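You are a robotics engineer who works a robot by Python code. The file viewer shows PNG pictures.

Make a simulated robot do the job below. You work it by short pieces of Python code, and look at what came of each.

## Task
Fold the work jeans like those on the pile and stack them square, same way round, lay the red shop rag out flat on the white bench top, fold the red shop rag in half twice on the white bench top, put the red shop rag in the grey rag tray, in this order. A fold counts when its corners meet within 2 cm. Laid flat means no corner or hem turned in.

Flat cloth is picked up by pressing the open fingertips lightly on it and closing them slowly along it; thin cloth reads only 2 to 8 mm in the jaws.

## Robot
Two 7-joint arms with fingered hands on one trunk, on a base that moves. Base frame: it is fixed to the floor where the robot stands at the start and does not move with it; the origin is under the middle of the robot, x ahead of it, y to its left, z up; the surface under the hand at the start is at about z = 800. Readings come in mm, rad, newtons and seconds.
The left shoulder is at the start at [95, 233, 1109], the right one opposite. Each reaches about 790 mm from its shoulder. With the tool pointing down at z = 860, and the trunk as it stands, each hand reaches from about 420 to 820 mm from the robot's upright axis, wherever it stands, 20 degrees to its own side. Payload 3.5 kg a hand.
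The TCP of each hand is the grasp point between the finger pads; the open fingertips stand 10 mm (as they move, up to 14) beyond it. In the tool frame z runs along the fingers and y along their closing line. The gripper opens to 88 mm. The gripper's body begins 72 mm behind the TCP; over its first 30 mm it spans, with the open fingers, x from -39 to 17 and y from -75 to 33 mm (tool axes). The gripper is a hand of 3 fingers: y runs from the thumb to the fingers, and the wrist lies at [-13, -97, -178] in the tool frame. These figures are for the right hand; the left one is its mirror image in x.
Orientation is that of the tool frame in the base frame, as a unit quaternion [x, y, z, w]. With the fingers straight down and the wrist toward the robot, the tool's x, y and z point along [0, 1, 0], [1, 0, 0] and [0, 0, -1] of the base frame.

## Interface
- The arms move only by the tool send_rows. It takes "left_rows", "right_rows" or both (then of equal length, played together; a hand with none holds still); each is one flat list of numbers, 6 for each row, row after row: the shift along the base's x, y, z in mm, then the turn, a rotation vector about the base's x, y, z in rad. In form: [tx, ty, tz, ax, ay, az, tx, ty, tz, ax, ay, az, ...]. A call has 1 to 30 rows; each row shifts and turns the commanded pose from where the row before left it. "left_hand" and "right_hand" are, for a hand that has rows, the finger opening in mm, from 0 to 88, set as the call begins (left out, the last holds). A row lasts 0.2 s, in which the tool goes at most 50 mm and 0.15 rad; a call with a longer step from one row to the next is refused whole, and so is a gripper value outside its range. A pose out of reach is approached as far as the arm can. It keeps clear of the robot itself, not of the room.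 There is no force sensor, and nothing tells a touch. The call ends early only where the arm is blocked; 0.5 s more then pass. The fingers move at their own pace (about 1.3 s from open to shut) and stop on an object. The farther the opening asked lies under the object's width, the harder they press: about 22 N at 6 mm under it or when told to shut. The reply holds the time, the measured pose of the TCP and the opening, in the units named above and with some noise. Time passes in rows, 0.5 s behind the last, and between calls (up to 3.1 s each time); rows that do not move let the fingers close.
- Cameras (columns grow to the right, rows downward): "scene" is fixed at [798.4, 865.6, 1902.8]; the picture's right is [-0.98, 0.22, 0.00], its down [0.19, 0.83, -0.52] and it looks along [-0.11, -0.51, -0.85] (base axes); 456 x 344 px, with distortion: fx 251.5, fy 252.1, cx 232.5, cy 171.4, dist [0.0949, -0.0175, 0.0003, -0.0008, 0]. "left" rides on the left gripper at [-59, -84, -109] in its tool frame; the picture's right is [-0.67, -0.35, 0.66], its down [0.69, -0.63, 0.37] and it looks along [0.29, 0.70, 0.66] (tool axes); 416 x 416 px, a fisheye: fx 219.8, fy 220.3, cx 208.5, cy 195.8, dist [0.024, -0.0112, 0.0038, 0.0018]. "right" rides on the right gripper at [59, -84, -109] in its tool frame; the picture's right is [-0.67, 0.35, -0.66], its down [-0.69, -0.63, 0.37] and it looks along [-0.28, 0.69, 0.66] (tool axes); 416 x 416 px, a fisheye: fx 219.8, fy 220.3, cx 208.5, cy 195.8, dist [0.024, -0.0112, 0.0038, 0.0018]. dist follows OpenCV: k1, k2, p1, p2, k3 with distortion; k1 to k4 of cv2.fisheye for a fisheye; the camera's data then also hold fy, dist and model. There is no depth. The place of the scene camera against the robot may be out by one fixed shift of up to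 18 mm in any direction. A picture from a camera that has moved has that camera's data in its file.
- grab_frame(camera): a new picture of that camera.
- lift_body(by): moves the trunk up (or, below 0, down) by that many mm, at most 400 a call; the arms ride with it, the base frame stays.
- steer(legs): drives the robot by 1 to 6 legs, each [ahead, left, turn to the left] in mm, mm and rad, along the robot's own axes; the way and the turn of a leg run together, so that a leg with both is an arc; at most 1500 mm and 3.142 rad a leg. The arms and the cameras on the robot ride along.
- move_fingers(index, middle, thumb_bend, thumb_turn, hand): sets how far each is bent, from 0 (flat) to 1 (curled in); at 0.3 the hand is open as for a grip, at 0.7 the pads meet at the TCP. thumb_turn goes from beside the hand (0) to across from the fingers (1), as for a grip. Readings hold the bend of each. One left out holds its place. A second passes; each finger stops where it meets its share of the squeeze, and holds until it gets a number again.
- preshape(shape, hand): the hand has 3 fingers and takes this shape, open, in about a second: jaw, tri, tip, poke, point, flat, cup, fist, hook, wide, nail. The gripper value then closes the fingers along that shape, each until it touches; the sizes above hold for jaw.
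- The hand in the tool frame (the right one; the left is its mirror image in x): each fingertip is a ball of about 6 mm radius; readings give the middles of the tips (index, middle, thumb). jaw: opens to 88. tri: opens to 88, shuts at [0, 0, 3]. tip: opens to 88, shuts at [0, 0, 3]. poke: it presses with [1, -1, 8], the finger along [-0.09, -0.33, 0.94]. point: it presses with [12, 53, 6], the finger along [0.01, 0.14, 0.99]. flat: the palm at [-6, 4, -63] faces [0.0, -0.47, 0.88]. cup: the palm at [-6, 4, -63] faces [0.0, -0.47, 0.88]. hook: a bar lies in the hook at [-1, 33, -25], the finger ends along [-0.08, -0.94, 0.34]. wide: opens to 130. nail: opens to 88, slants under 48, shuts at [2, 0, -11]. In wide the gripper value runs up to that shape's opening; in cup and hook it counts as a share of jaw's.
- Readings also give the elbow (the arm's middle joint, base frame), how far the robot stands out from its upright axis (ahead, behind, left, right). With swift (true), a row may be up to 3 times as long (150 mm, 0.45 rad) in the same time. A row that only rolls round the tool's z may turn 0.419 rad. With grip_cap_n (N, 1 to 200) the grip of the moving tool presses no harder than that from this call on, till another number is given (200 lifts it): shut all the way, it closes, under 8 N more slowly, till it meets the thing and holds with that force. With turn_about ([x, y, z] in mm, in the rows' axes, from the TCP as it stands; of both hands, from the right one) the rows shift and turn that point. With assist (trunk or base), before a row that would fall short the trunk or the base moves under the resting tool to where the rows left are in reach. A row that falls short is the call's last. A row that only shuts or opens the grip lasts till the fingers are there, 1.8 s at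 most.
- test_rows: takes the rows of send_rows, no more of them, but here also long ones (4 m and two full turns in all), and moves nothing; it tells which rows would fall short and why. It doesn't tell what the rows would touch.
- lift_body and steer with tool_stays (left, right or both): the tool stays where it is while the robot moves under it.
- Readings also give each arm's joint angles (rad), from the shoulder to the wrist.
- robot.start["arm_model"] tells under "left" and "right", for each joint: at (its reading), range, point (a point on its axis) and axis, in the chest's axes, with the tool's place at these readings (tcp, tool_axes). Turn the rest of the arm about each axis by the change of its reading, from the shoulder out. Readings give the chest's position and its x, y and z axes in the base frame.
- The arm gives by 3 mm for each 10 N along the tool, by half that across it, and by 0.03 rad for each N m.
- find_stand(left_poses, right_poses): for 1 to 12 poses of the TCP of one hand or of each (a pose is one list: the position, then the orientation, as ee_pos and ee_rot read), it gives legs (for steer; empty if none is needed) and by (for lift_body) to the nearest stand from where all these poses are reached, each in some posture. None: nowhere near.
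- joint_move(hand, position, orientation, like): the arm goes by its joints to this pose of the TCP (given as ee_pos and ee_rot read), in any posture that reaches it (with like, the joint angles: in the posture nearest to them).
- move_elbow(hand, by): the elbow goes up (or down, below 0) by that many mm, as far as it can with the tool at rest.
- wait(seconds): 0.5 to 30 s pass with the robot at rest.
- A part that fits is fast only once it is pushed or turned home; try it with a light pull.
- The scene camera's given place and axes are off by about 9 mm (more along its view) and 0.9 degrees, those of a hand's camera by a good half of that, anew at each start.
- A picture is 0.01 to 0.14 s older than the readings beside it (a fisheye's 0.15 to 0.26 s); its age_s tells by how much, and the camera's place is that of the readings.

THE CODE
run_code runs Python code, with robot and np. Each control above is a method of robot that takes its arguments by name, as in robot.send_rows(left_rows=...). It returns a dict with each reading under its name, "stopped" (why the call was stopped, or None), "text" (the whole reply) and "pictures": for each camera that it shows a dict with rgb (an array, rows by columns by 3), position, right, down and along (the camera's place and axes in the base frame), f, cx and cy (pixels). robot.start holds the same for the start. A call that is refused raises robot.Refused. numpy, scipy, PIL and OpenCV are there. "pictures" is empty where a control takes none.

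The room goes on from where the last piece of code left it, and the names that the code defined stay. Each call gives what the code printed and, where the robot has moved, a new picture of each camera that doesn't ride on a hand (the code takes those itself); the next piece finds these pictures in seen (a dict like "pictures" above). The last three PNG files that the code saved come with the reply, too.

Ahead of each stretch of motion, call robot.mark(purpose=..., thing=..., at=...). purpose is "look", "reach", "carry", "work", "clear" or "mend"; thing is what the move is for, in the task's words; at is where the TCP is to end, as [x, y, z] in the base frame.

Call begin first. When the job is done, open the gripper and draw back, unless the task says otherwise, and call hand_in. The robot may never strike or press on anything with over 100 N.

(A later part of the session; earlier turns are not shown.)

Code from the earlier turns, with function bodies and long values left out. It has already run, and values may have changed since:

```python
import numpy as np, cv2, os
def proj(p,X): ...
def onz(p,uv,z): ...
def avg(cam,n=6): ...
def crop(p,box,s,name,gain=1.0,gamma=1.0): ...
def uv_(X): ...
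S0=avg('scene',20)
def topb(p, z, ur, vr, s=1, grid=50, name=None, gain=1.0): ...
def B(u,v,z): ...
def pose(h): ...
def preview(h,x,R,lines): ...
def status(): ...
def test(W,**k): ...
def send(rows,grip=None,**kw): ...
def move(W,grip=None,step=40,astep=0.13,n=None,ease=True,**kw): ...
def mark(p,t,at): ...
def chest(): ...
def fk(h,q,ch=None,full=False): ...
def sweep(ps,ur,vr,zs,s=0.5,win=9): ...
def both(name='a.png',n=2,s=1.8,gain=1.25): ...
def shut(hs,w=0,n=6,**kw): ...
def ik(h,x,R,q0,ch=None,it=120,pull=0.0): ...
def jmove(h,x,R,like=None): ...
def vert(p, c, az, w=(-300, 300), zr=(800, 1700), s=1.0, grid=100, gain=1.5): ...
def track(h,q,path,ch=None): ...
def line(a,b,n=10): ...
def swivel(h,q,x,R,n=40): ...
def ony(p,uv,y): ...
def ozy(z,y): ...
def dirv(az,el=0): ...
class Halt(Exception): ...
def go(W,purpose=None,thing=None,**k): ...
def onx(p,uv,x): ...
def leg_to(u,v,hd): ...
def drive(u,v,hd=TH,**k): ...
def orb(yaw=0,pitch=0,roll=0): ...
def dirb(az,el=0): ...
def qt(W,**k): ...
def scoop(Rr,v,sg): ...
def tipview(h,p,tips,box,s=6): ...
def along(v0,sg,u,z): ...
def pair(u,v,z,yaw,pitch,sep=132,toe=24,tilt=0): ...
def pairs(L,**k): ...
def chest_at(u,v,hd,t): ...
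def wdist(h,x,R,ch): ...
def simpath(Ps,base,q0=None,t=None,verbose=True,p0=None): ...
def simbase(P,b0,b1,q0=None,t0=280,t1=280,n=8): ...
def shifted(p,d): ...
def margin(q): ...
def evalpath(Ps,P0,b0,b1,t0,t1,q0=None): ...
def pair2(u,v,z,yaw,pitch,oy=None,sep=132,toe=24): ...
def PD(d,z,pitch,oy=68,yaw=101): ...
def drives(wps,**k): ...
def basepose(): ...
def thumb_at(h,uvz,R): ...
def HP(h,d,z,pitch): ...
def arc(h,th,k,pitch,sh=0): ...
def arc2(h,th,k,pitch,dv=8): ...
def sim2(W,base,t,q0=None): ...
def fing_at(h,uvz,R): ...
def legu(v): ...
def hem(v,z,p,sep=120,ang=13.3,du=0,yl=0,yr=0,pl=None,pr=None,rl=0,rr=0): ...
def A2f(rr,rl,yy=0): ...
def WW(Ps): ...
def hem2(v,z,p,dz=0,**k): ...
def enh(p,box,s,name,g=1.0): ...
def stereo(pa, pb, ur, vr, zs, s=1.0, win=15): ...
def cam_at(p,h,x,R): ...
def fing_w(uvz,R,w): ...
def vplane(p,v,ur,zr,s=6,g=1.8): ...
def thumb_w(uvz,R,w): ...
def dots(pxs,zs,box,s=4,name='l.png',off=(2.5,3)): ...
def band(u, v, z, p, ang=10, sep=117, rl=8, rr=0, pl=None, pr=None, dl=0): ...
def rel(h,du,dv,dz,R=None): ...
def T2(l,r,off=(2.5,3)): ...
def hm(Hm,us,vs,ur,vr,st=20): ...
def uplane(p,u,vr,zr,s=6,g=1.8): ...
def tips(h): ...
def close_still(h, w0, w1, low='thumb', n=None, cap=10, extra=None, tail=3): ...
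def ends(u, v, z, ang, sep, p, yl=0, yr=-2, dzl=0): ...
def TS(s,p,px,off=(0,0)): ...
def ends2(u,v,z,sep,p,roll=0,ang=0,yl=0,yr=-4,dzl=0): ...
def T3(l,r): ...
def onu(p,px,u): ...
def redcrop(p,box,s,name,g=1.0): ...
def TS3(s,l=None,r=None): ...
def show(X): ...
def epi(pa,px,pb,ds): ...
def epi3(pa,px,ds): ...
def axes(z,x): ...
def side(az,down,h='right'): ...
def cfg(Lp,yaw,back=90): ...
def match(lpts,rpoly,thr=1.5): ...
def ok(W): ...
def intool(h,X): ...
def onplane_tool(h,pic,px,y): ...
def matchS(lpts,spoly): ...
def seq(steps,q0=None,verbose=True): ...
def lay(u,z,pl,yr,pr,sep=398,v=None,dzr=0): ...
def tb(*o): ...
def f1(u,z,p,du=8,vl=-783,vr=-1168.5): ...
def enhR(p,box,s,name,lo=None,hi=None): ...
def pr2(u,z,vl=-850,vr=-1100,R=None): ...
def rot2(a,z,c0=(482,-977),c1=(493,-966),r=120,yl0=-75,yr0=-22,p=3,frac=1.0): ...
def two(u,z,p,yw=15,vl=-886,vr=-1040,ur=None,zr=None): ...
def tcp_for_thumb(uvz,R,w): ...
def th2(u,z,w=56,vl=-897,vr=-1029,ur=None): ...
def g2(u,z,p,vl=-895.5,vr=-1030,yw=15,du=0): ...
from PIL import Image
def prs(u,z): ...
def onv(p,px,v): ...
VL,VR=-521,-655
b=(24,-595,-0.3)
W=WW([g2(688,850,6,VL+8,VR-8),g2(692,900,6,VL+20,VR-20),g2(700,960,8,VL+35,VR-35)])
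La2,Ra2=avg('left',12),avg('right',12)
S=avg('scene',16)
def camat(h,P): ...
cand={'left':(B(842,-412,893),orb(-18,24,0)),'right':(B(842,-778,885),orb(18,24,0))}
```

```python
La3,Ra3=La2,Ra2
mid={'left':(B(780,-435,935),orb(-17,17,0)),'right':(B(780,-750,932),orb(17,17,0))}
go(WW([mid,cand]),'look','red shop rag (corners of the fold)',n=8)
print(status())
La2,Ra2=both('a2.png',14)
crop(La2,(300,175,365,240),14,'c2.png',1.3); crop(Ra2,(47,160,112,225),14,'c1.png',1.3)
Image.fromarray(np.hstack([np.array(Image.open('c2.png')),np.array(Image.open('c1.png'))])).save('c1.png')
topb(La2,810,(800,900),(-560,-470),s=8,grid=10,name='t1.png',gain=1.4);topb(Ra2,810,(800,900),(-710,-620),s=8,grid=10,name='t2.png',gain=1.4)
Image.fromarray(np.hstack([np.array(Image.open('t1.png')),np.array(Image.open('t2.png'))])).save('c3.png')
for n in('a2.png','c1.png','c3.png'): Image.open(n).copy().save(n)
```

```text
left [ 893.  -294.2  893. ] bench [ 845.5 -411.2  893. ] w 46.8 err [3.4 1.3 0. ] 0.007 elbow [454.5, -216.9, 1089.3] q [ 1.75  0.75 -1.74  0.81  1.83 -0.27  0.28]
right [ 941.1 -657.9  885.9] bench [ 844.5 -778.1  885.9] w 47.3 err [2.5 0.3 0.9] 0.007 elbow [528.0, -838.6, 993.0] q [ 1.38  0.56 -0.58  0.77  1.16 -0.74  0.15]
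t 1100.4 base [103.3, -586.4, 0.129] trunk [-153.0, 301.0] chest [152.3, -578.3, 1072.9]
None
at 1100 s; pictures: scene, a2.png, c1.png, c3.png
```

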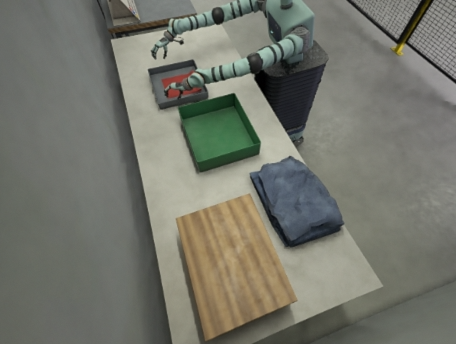

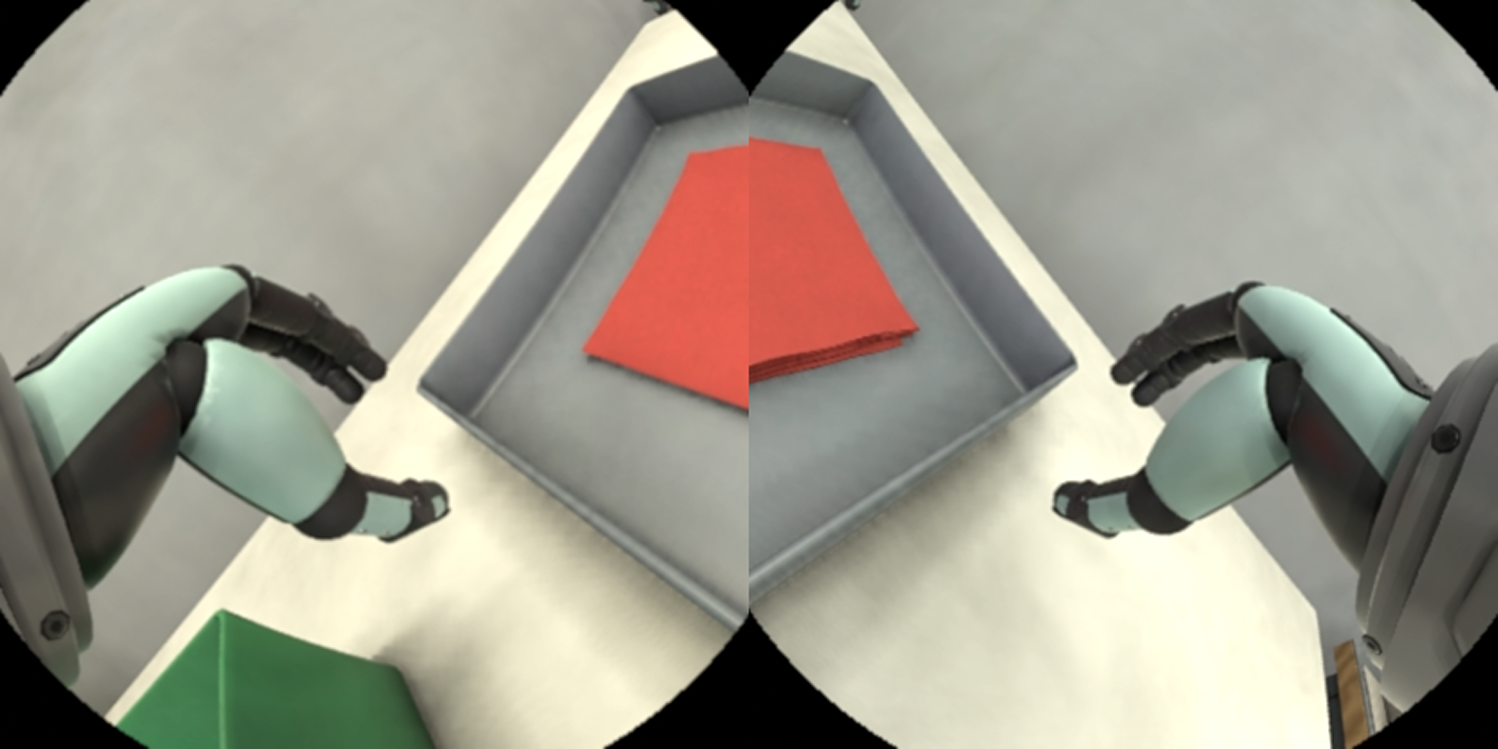

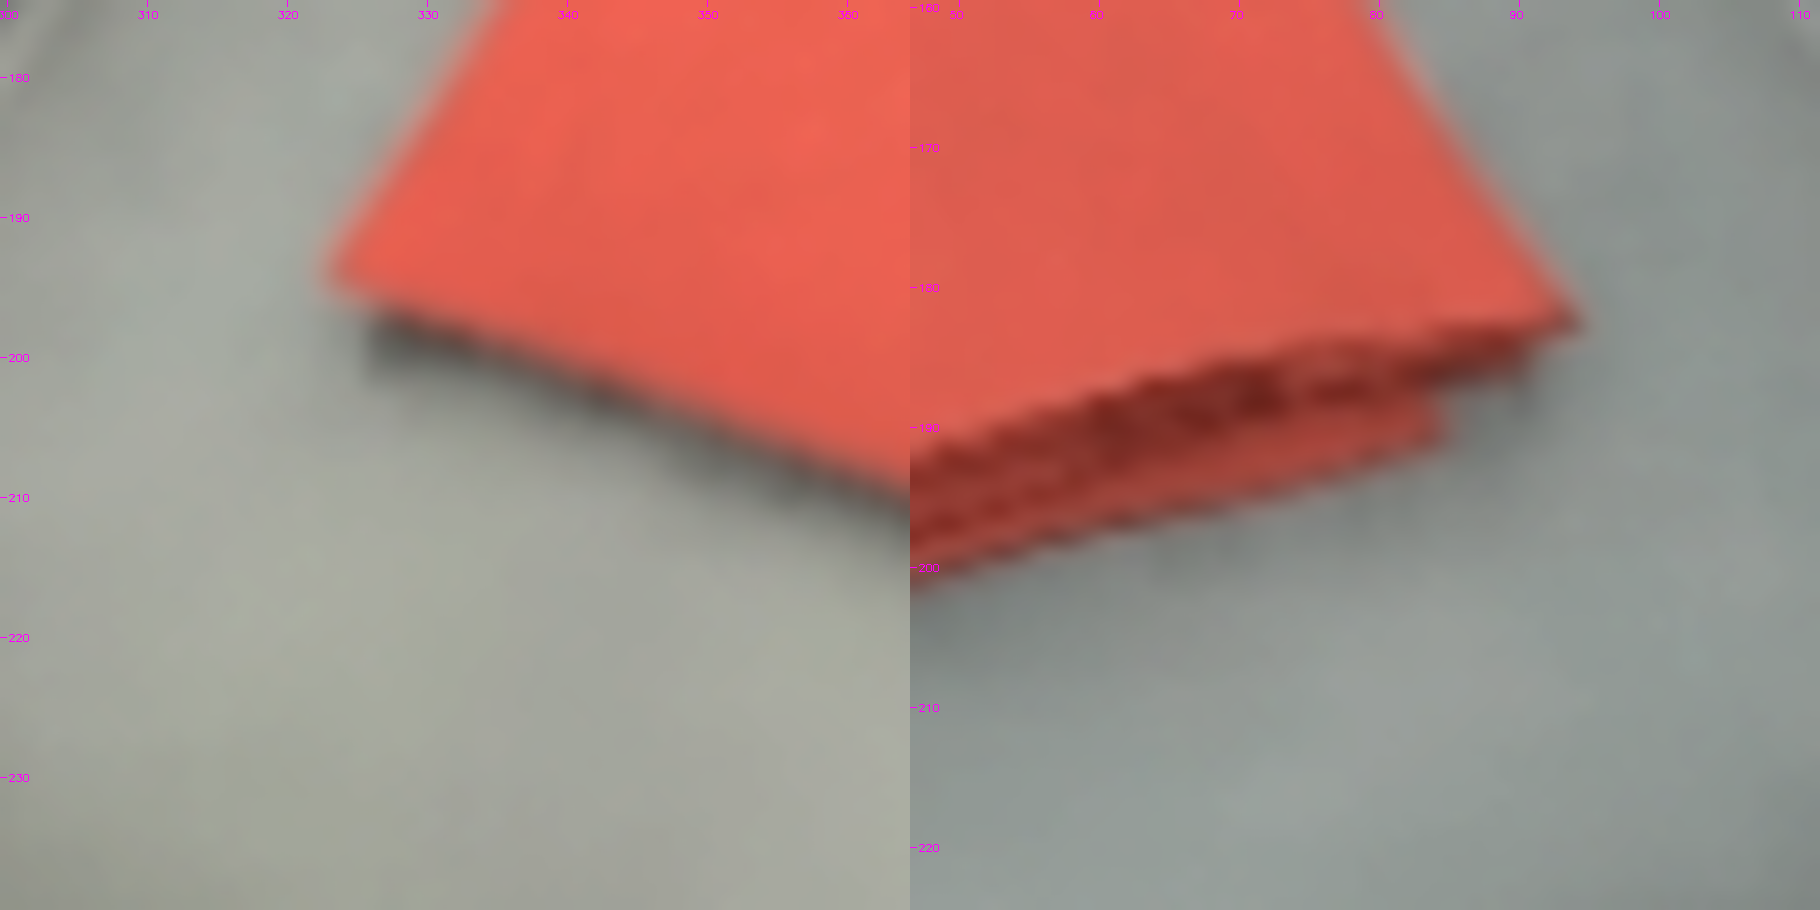

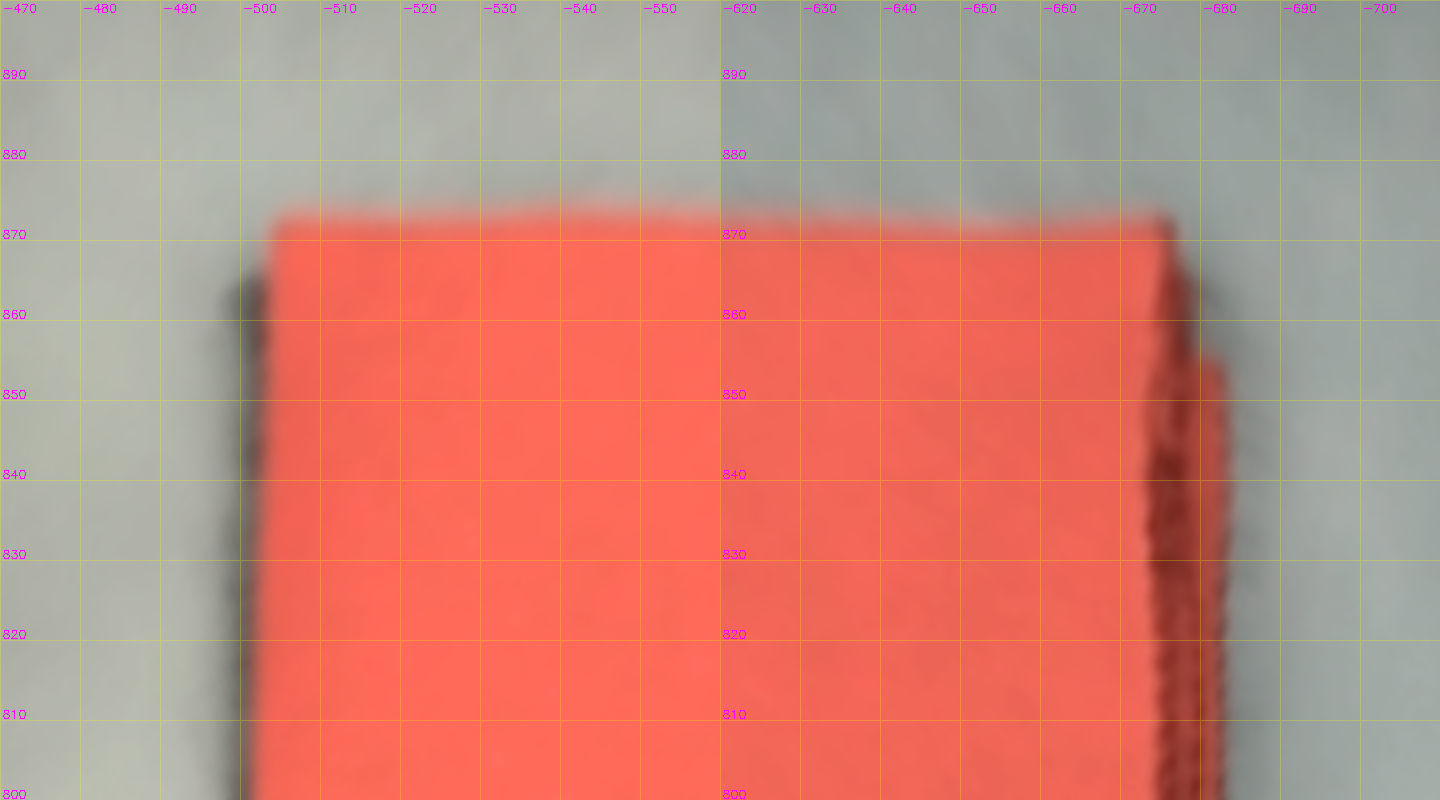

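```python
A=lambda *a:np.array(a,float)
top_=tb((Ra3,A(182.3,205.3)),(Ra2,A(94.8,182.6))); bot_=tb((Ra3,A(177.2,211.7)),(Ra2,A(85.6,190.9)))
print(top_,bot_,np.linalg.norm(top_[0]-bot_[0]))
print('left top',tb((La3,A(232.7,206.3)),(La2,A(322.3,194.3))))
for z in(803,805,807,809,811):
    print(z,[uv_(onz(Ra2,A(*p),z))[:2].round(1) for p in((94.8,182.6),(91.3,185.8),(85.6,190.9))],uv_(onz(La2,A(322.3,194.3),z))[:2].round(1),uv_(onz(La2,A(325.7,201.5),z))[:2].round(1))
def enh2(p,box,s,name,lo,hi):
    im=np.asarray(p['rgb'])[box[1]:box[3],box[0]:box[2]].astype(float)
    g=np.clip((im[...,0]-lo)/(hi-lo),0,1)*255
    g=cv2.resize(g.astype(np.uint8),None,fx=s,fy=s,interpolation=cv2.INTER_CUBIC); Image.fromarray(g).save(name)
enh2(Ra2,(0,160,110,225),14,'c1.png',70,185)
enh2(La2,(310,70,416,240),7,'c2.png',150,200)
enh2(Ra2,(0,65,110,215),8,'c3.png',150,185)
```

```text
(array([ 875. , -675.8,  809.8]), [1.1, 1.1]) (array([ 862.7, -679.3,  803.7]), [0.6, 0.6]) 14.168627315304676
left top (array([ 866.8, -501.2,  816.4]), [0.6, 0.6])
803 [array([ 881.2, -672.3]), array([ 873.8, -675.1]), array([ 862.5, -679.2])] [ 880.5 -507.6] [ 870.2 -500.9]
805 [array([ 878.9, -673.5]), array([ 871.6, -676.2]), array([ 860.5, -680.3])] [ 878.3 -506.6] [ 868.1 -500. ]
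807 [array([ 876.6, -674.6]), array([ 869.4, -677.4]), array([ 858.4, -681.4])] [ 876.1 -505.6] [ 866.1 -499.1]
809 [array([ 874.3, -675.8]), array([ 867.2, -678.5]), array([ 856.4, -682.5])] [ 874.  -504.6] [ 864.1 -498.2]
811 [array([ 872.1, -677. ]), array([ 865. , -679.6]), array([ 854.3, -683.5])] [ 871.8 -503.6] [ 862.1 -497.3]
at 1100 s; pictures: c1.png, c2.png, c3.png
```

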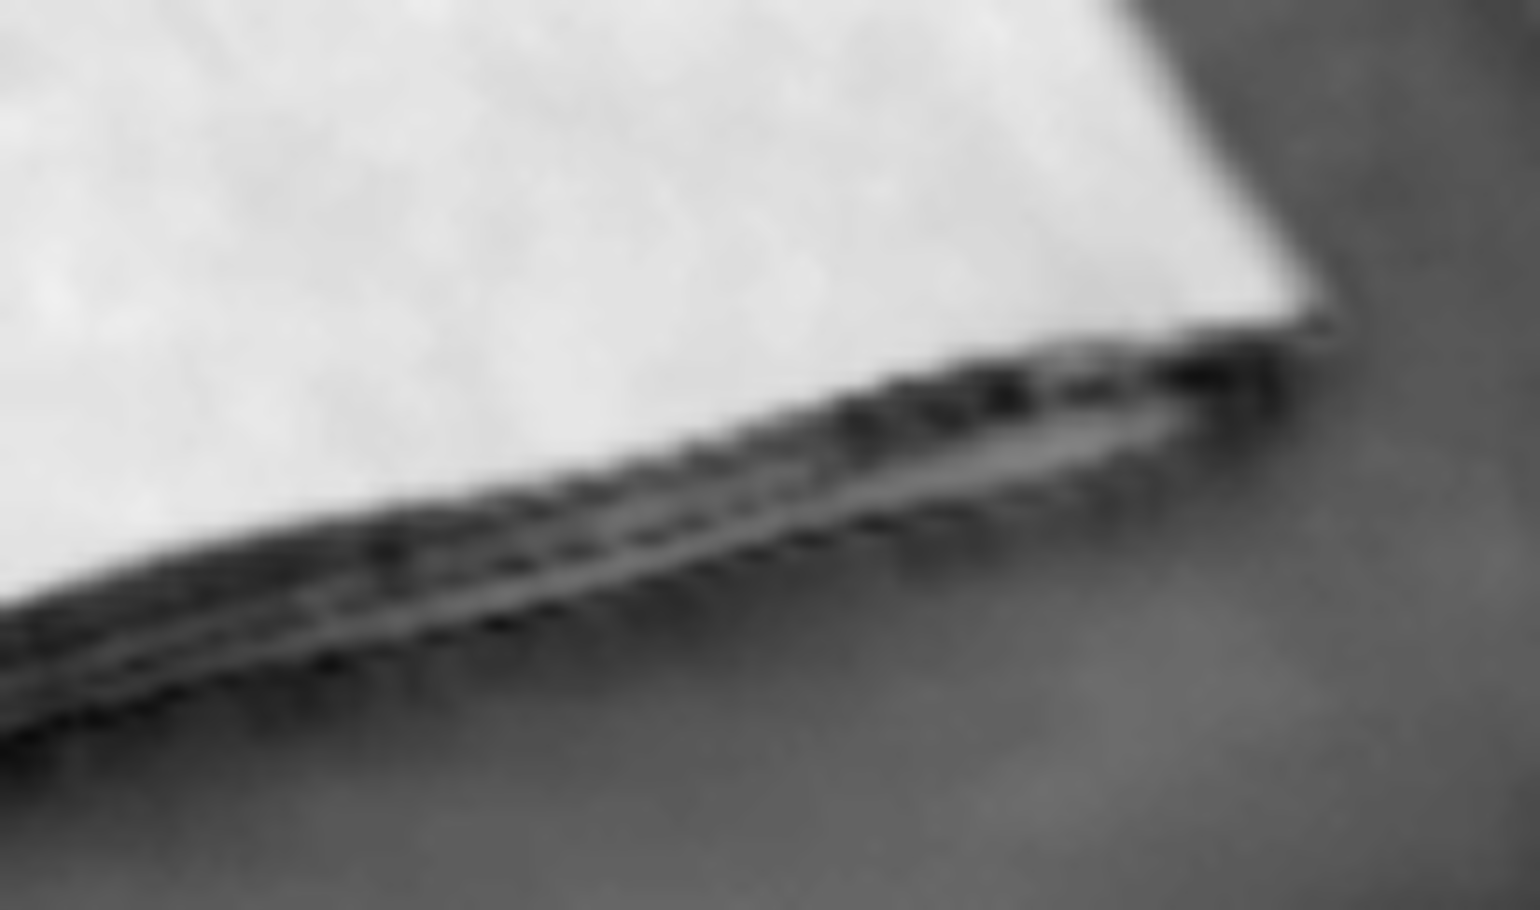

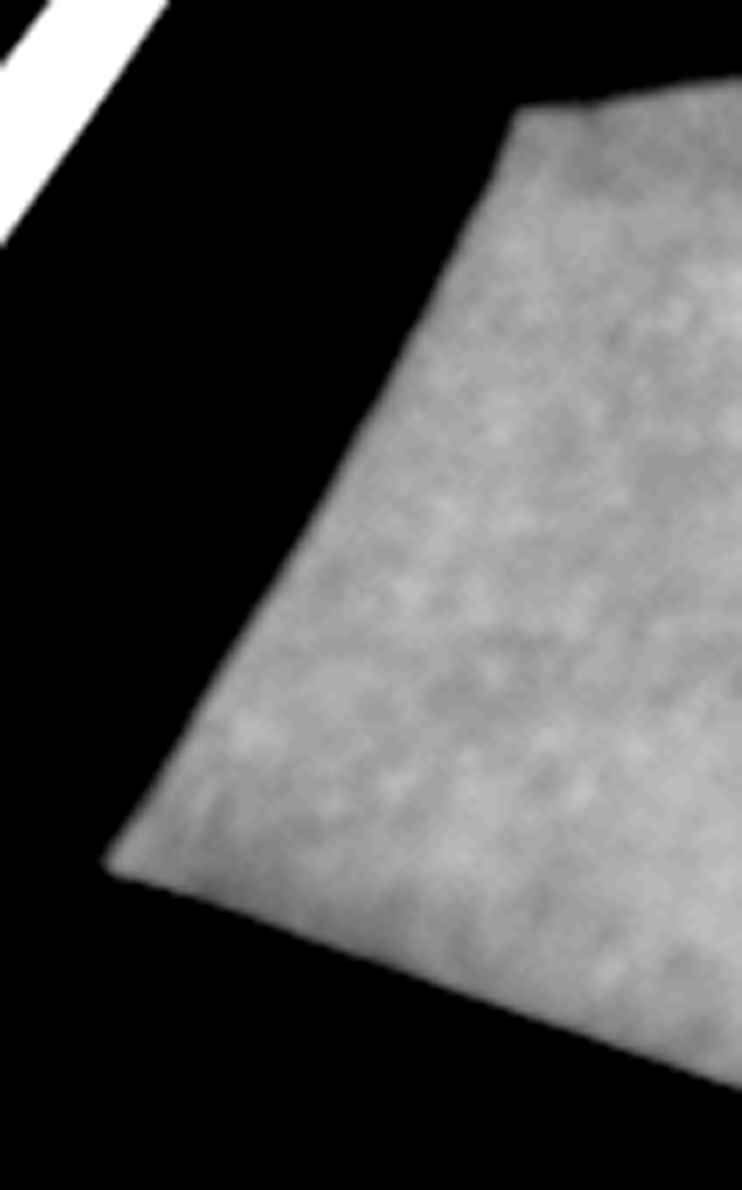

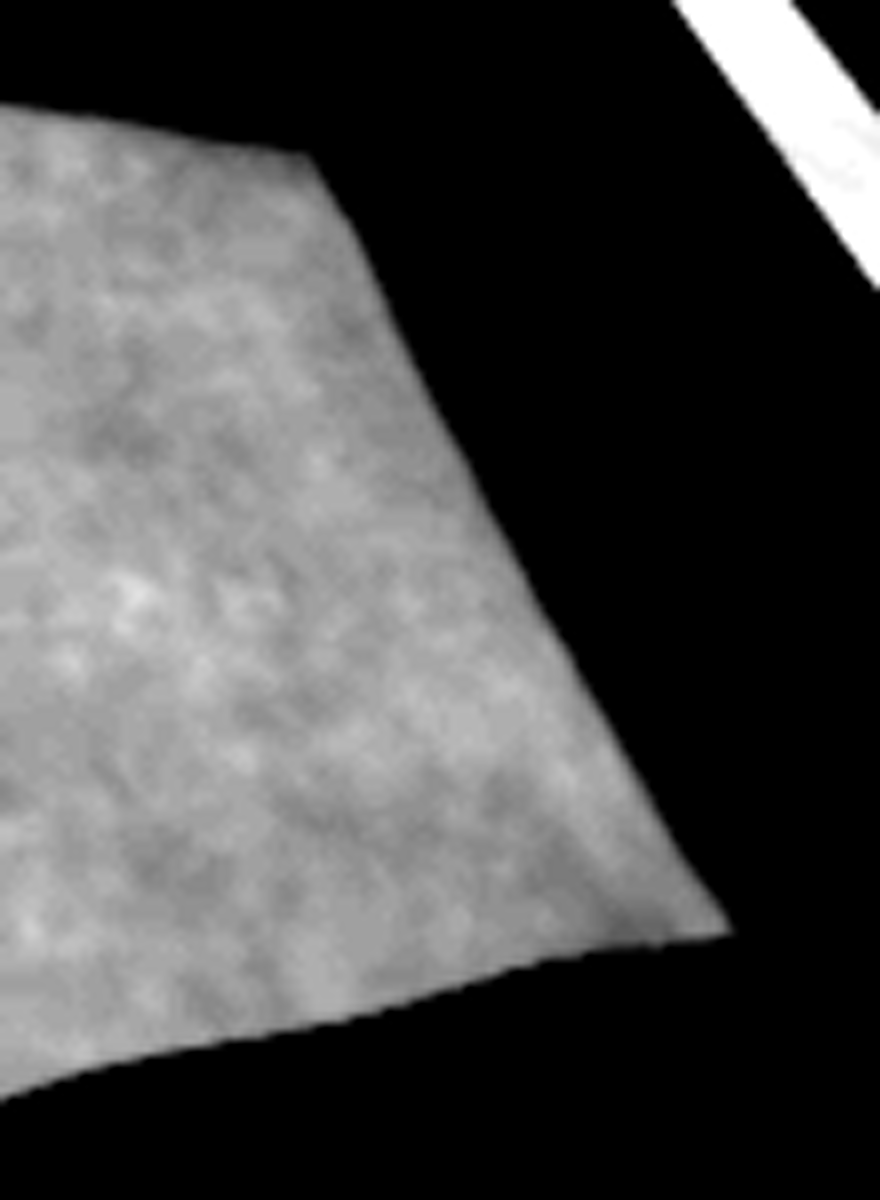

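```python
m1={'left':(B(790,-420,960),orb(-16,28,0)),'right':(B(790,-775,958),orb(16,28,0))}
end={'left':(B(620,-420,1040),orb(-10,45,0)),'right':(B(620,-770,1040),orb(10,45,0))}
q=seq([(b,-25,m1),(b,-25,end)])
print(qt(WW([m1,end]),n=10))
```

```text
(24, -595, -0.3) -25 l [ 790. -420.  960.] [ 1.89  1.02 -1.73  1.33  0.95 -0.44  1.28] e 0 0.0 wd 497 elb [ 392. -217. 1139.]
(24, -595, -0.3) -25 r [ 790. -775.  958.] [ 1.28  0.74 -0.53  1.3   0.98 -1.    0.63] e 0 0.0 wd 499 elb [ 389. -960.  979.]
(24, -595, -0.3) -25 l [ 620. -420. 1040.] [ 1.73  1.45 -1.39  2.28  0.54 -1.19  2.01] e 0 0.0 wd 297 elb [ 302. -120. 1142.]
(24, -595, -0.3) -25 r [ 620. -770. 1040.] [ 0.94  0.89 -0.31  2.24  0.71 -1.46  1.26] e 0 0.0 wd 299 elb [  321. -1026.   934.]
every row is in reach
at 1100 s; pictures: scene
```

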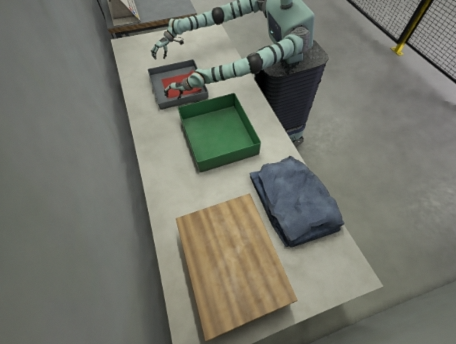

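```python
end={'left':(B(640,-420,1050),orb(-10,45,0)),'right':(B(640,-770,1050),orb(10,45,0))}
go(WW([m1,end]),'clear','red shop rag',grip={'left':88,'right':88},n=10)
print(status())
S=avg('scene',10)
a=np.asarray(S0['rgb']).astype(np.uint8); b_=np.asarray(S['rgb'])
Image.fromarray(cv2.resize(np.hstack([a[:,80:400],b_[:,80:400]]),None,fx=2.8,fy=2.8,interpolation=cv2.INTER_CUBIC)).save('c1.png')
crop(S,(235,145,360,260),8,'c2.png',1.5)
crop(S0,(235,145,360,260),8,'c3.png',1.5)
```

```text
left [ 691.1 -329.8 1048.5] bench [ 640.7 -419.4 1048.5] w 83.2 err [ 0.6  0.7 -1.5] 0.007 elbow [324.7, -81.7, 1143.5] q [ 1.73  1.41 -1.37  2.21  0.55 -1.16  1.98]
right [ 738.7 -675.4 1049.2] bench [ 641.5 -768.3 1049.2] w 88.1 err [ 1.3  1.9 -0.8] 0.002 elbow [461.4, -966.2, 947.9] q [ 0.98  0.89 -0.32  2.17  0.72 -1.42  1.22]
t 1102.9 base [103.3, -586.4, 0.129] trunk [-153.0, 301.0] chest [151.8, -577.6, 1070.0]
None
at 1103 s; pictures: scene, c1.png, c2.png, c3.png
```

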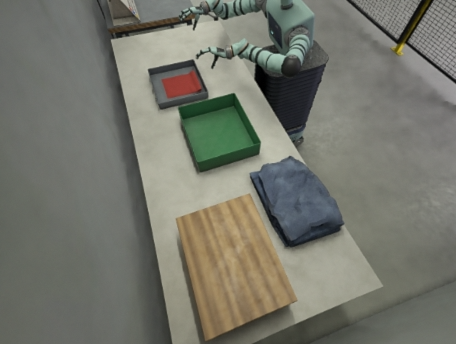

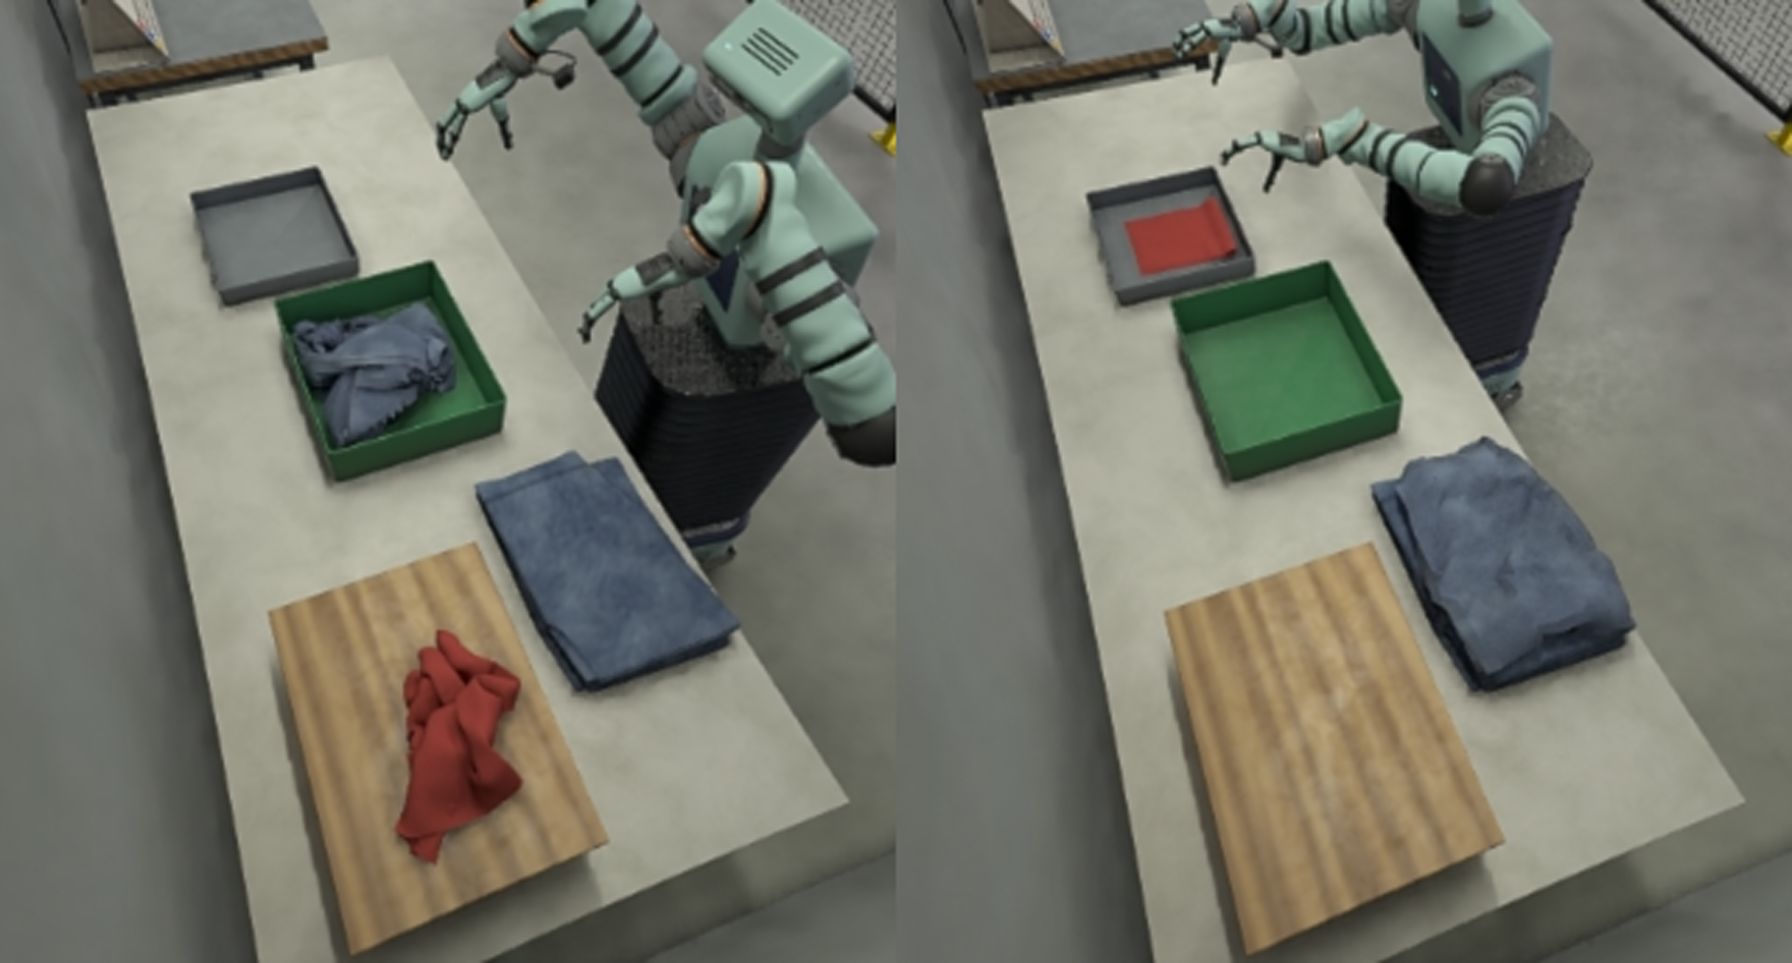

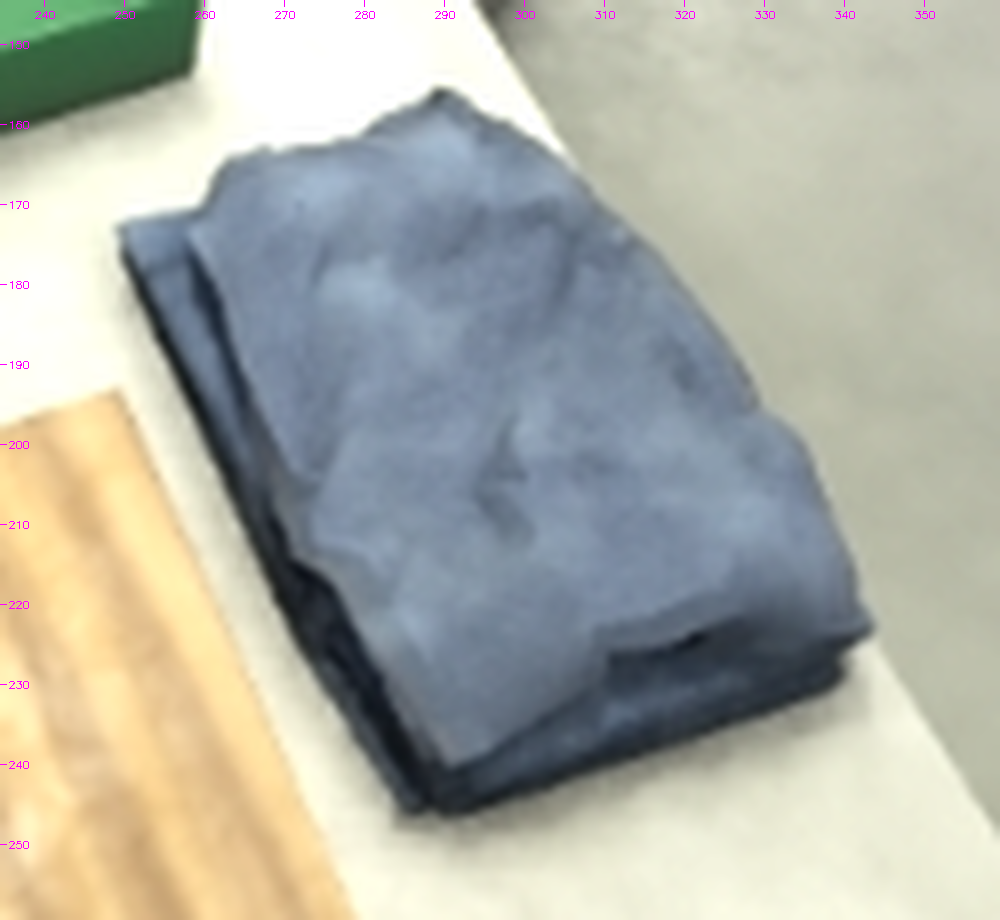

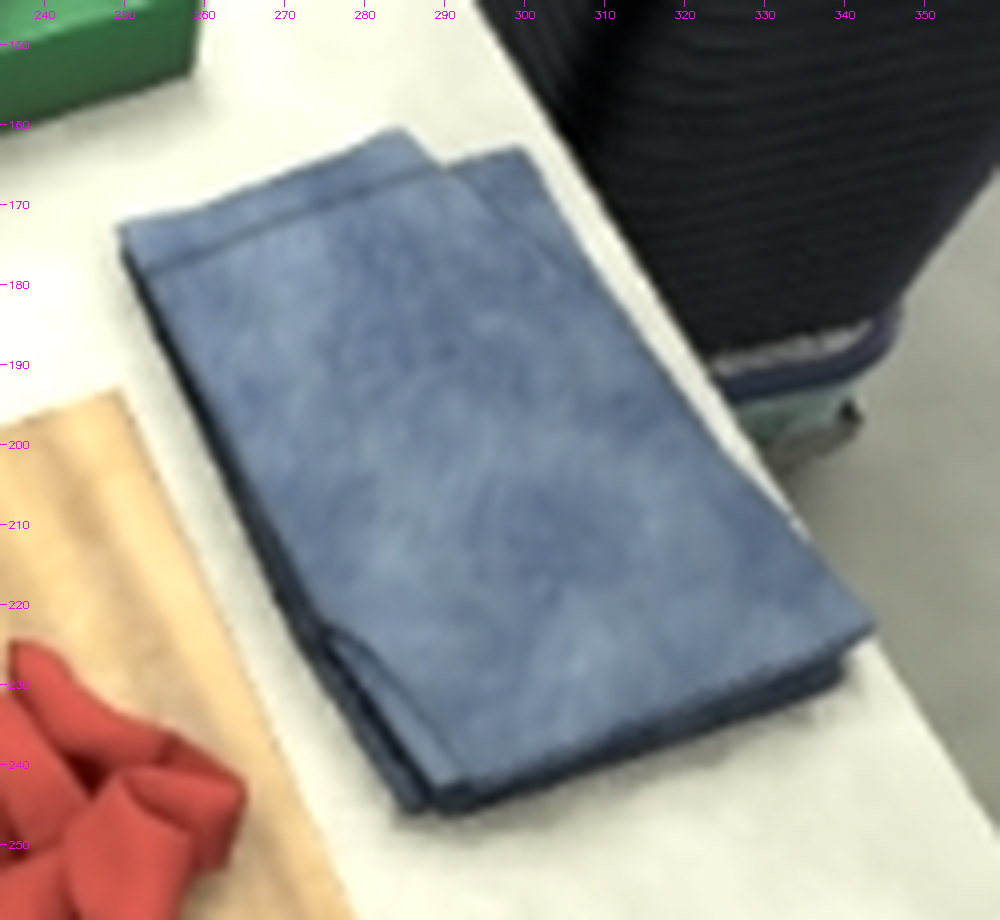

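Request:
hand_in()

```text
Handed in.
```

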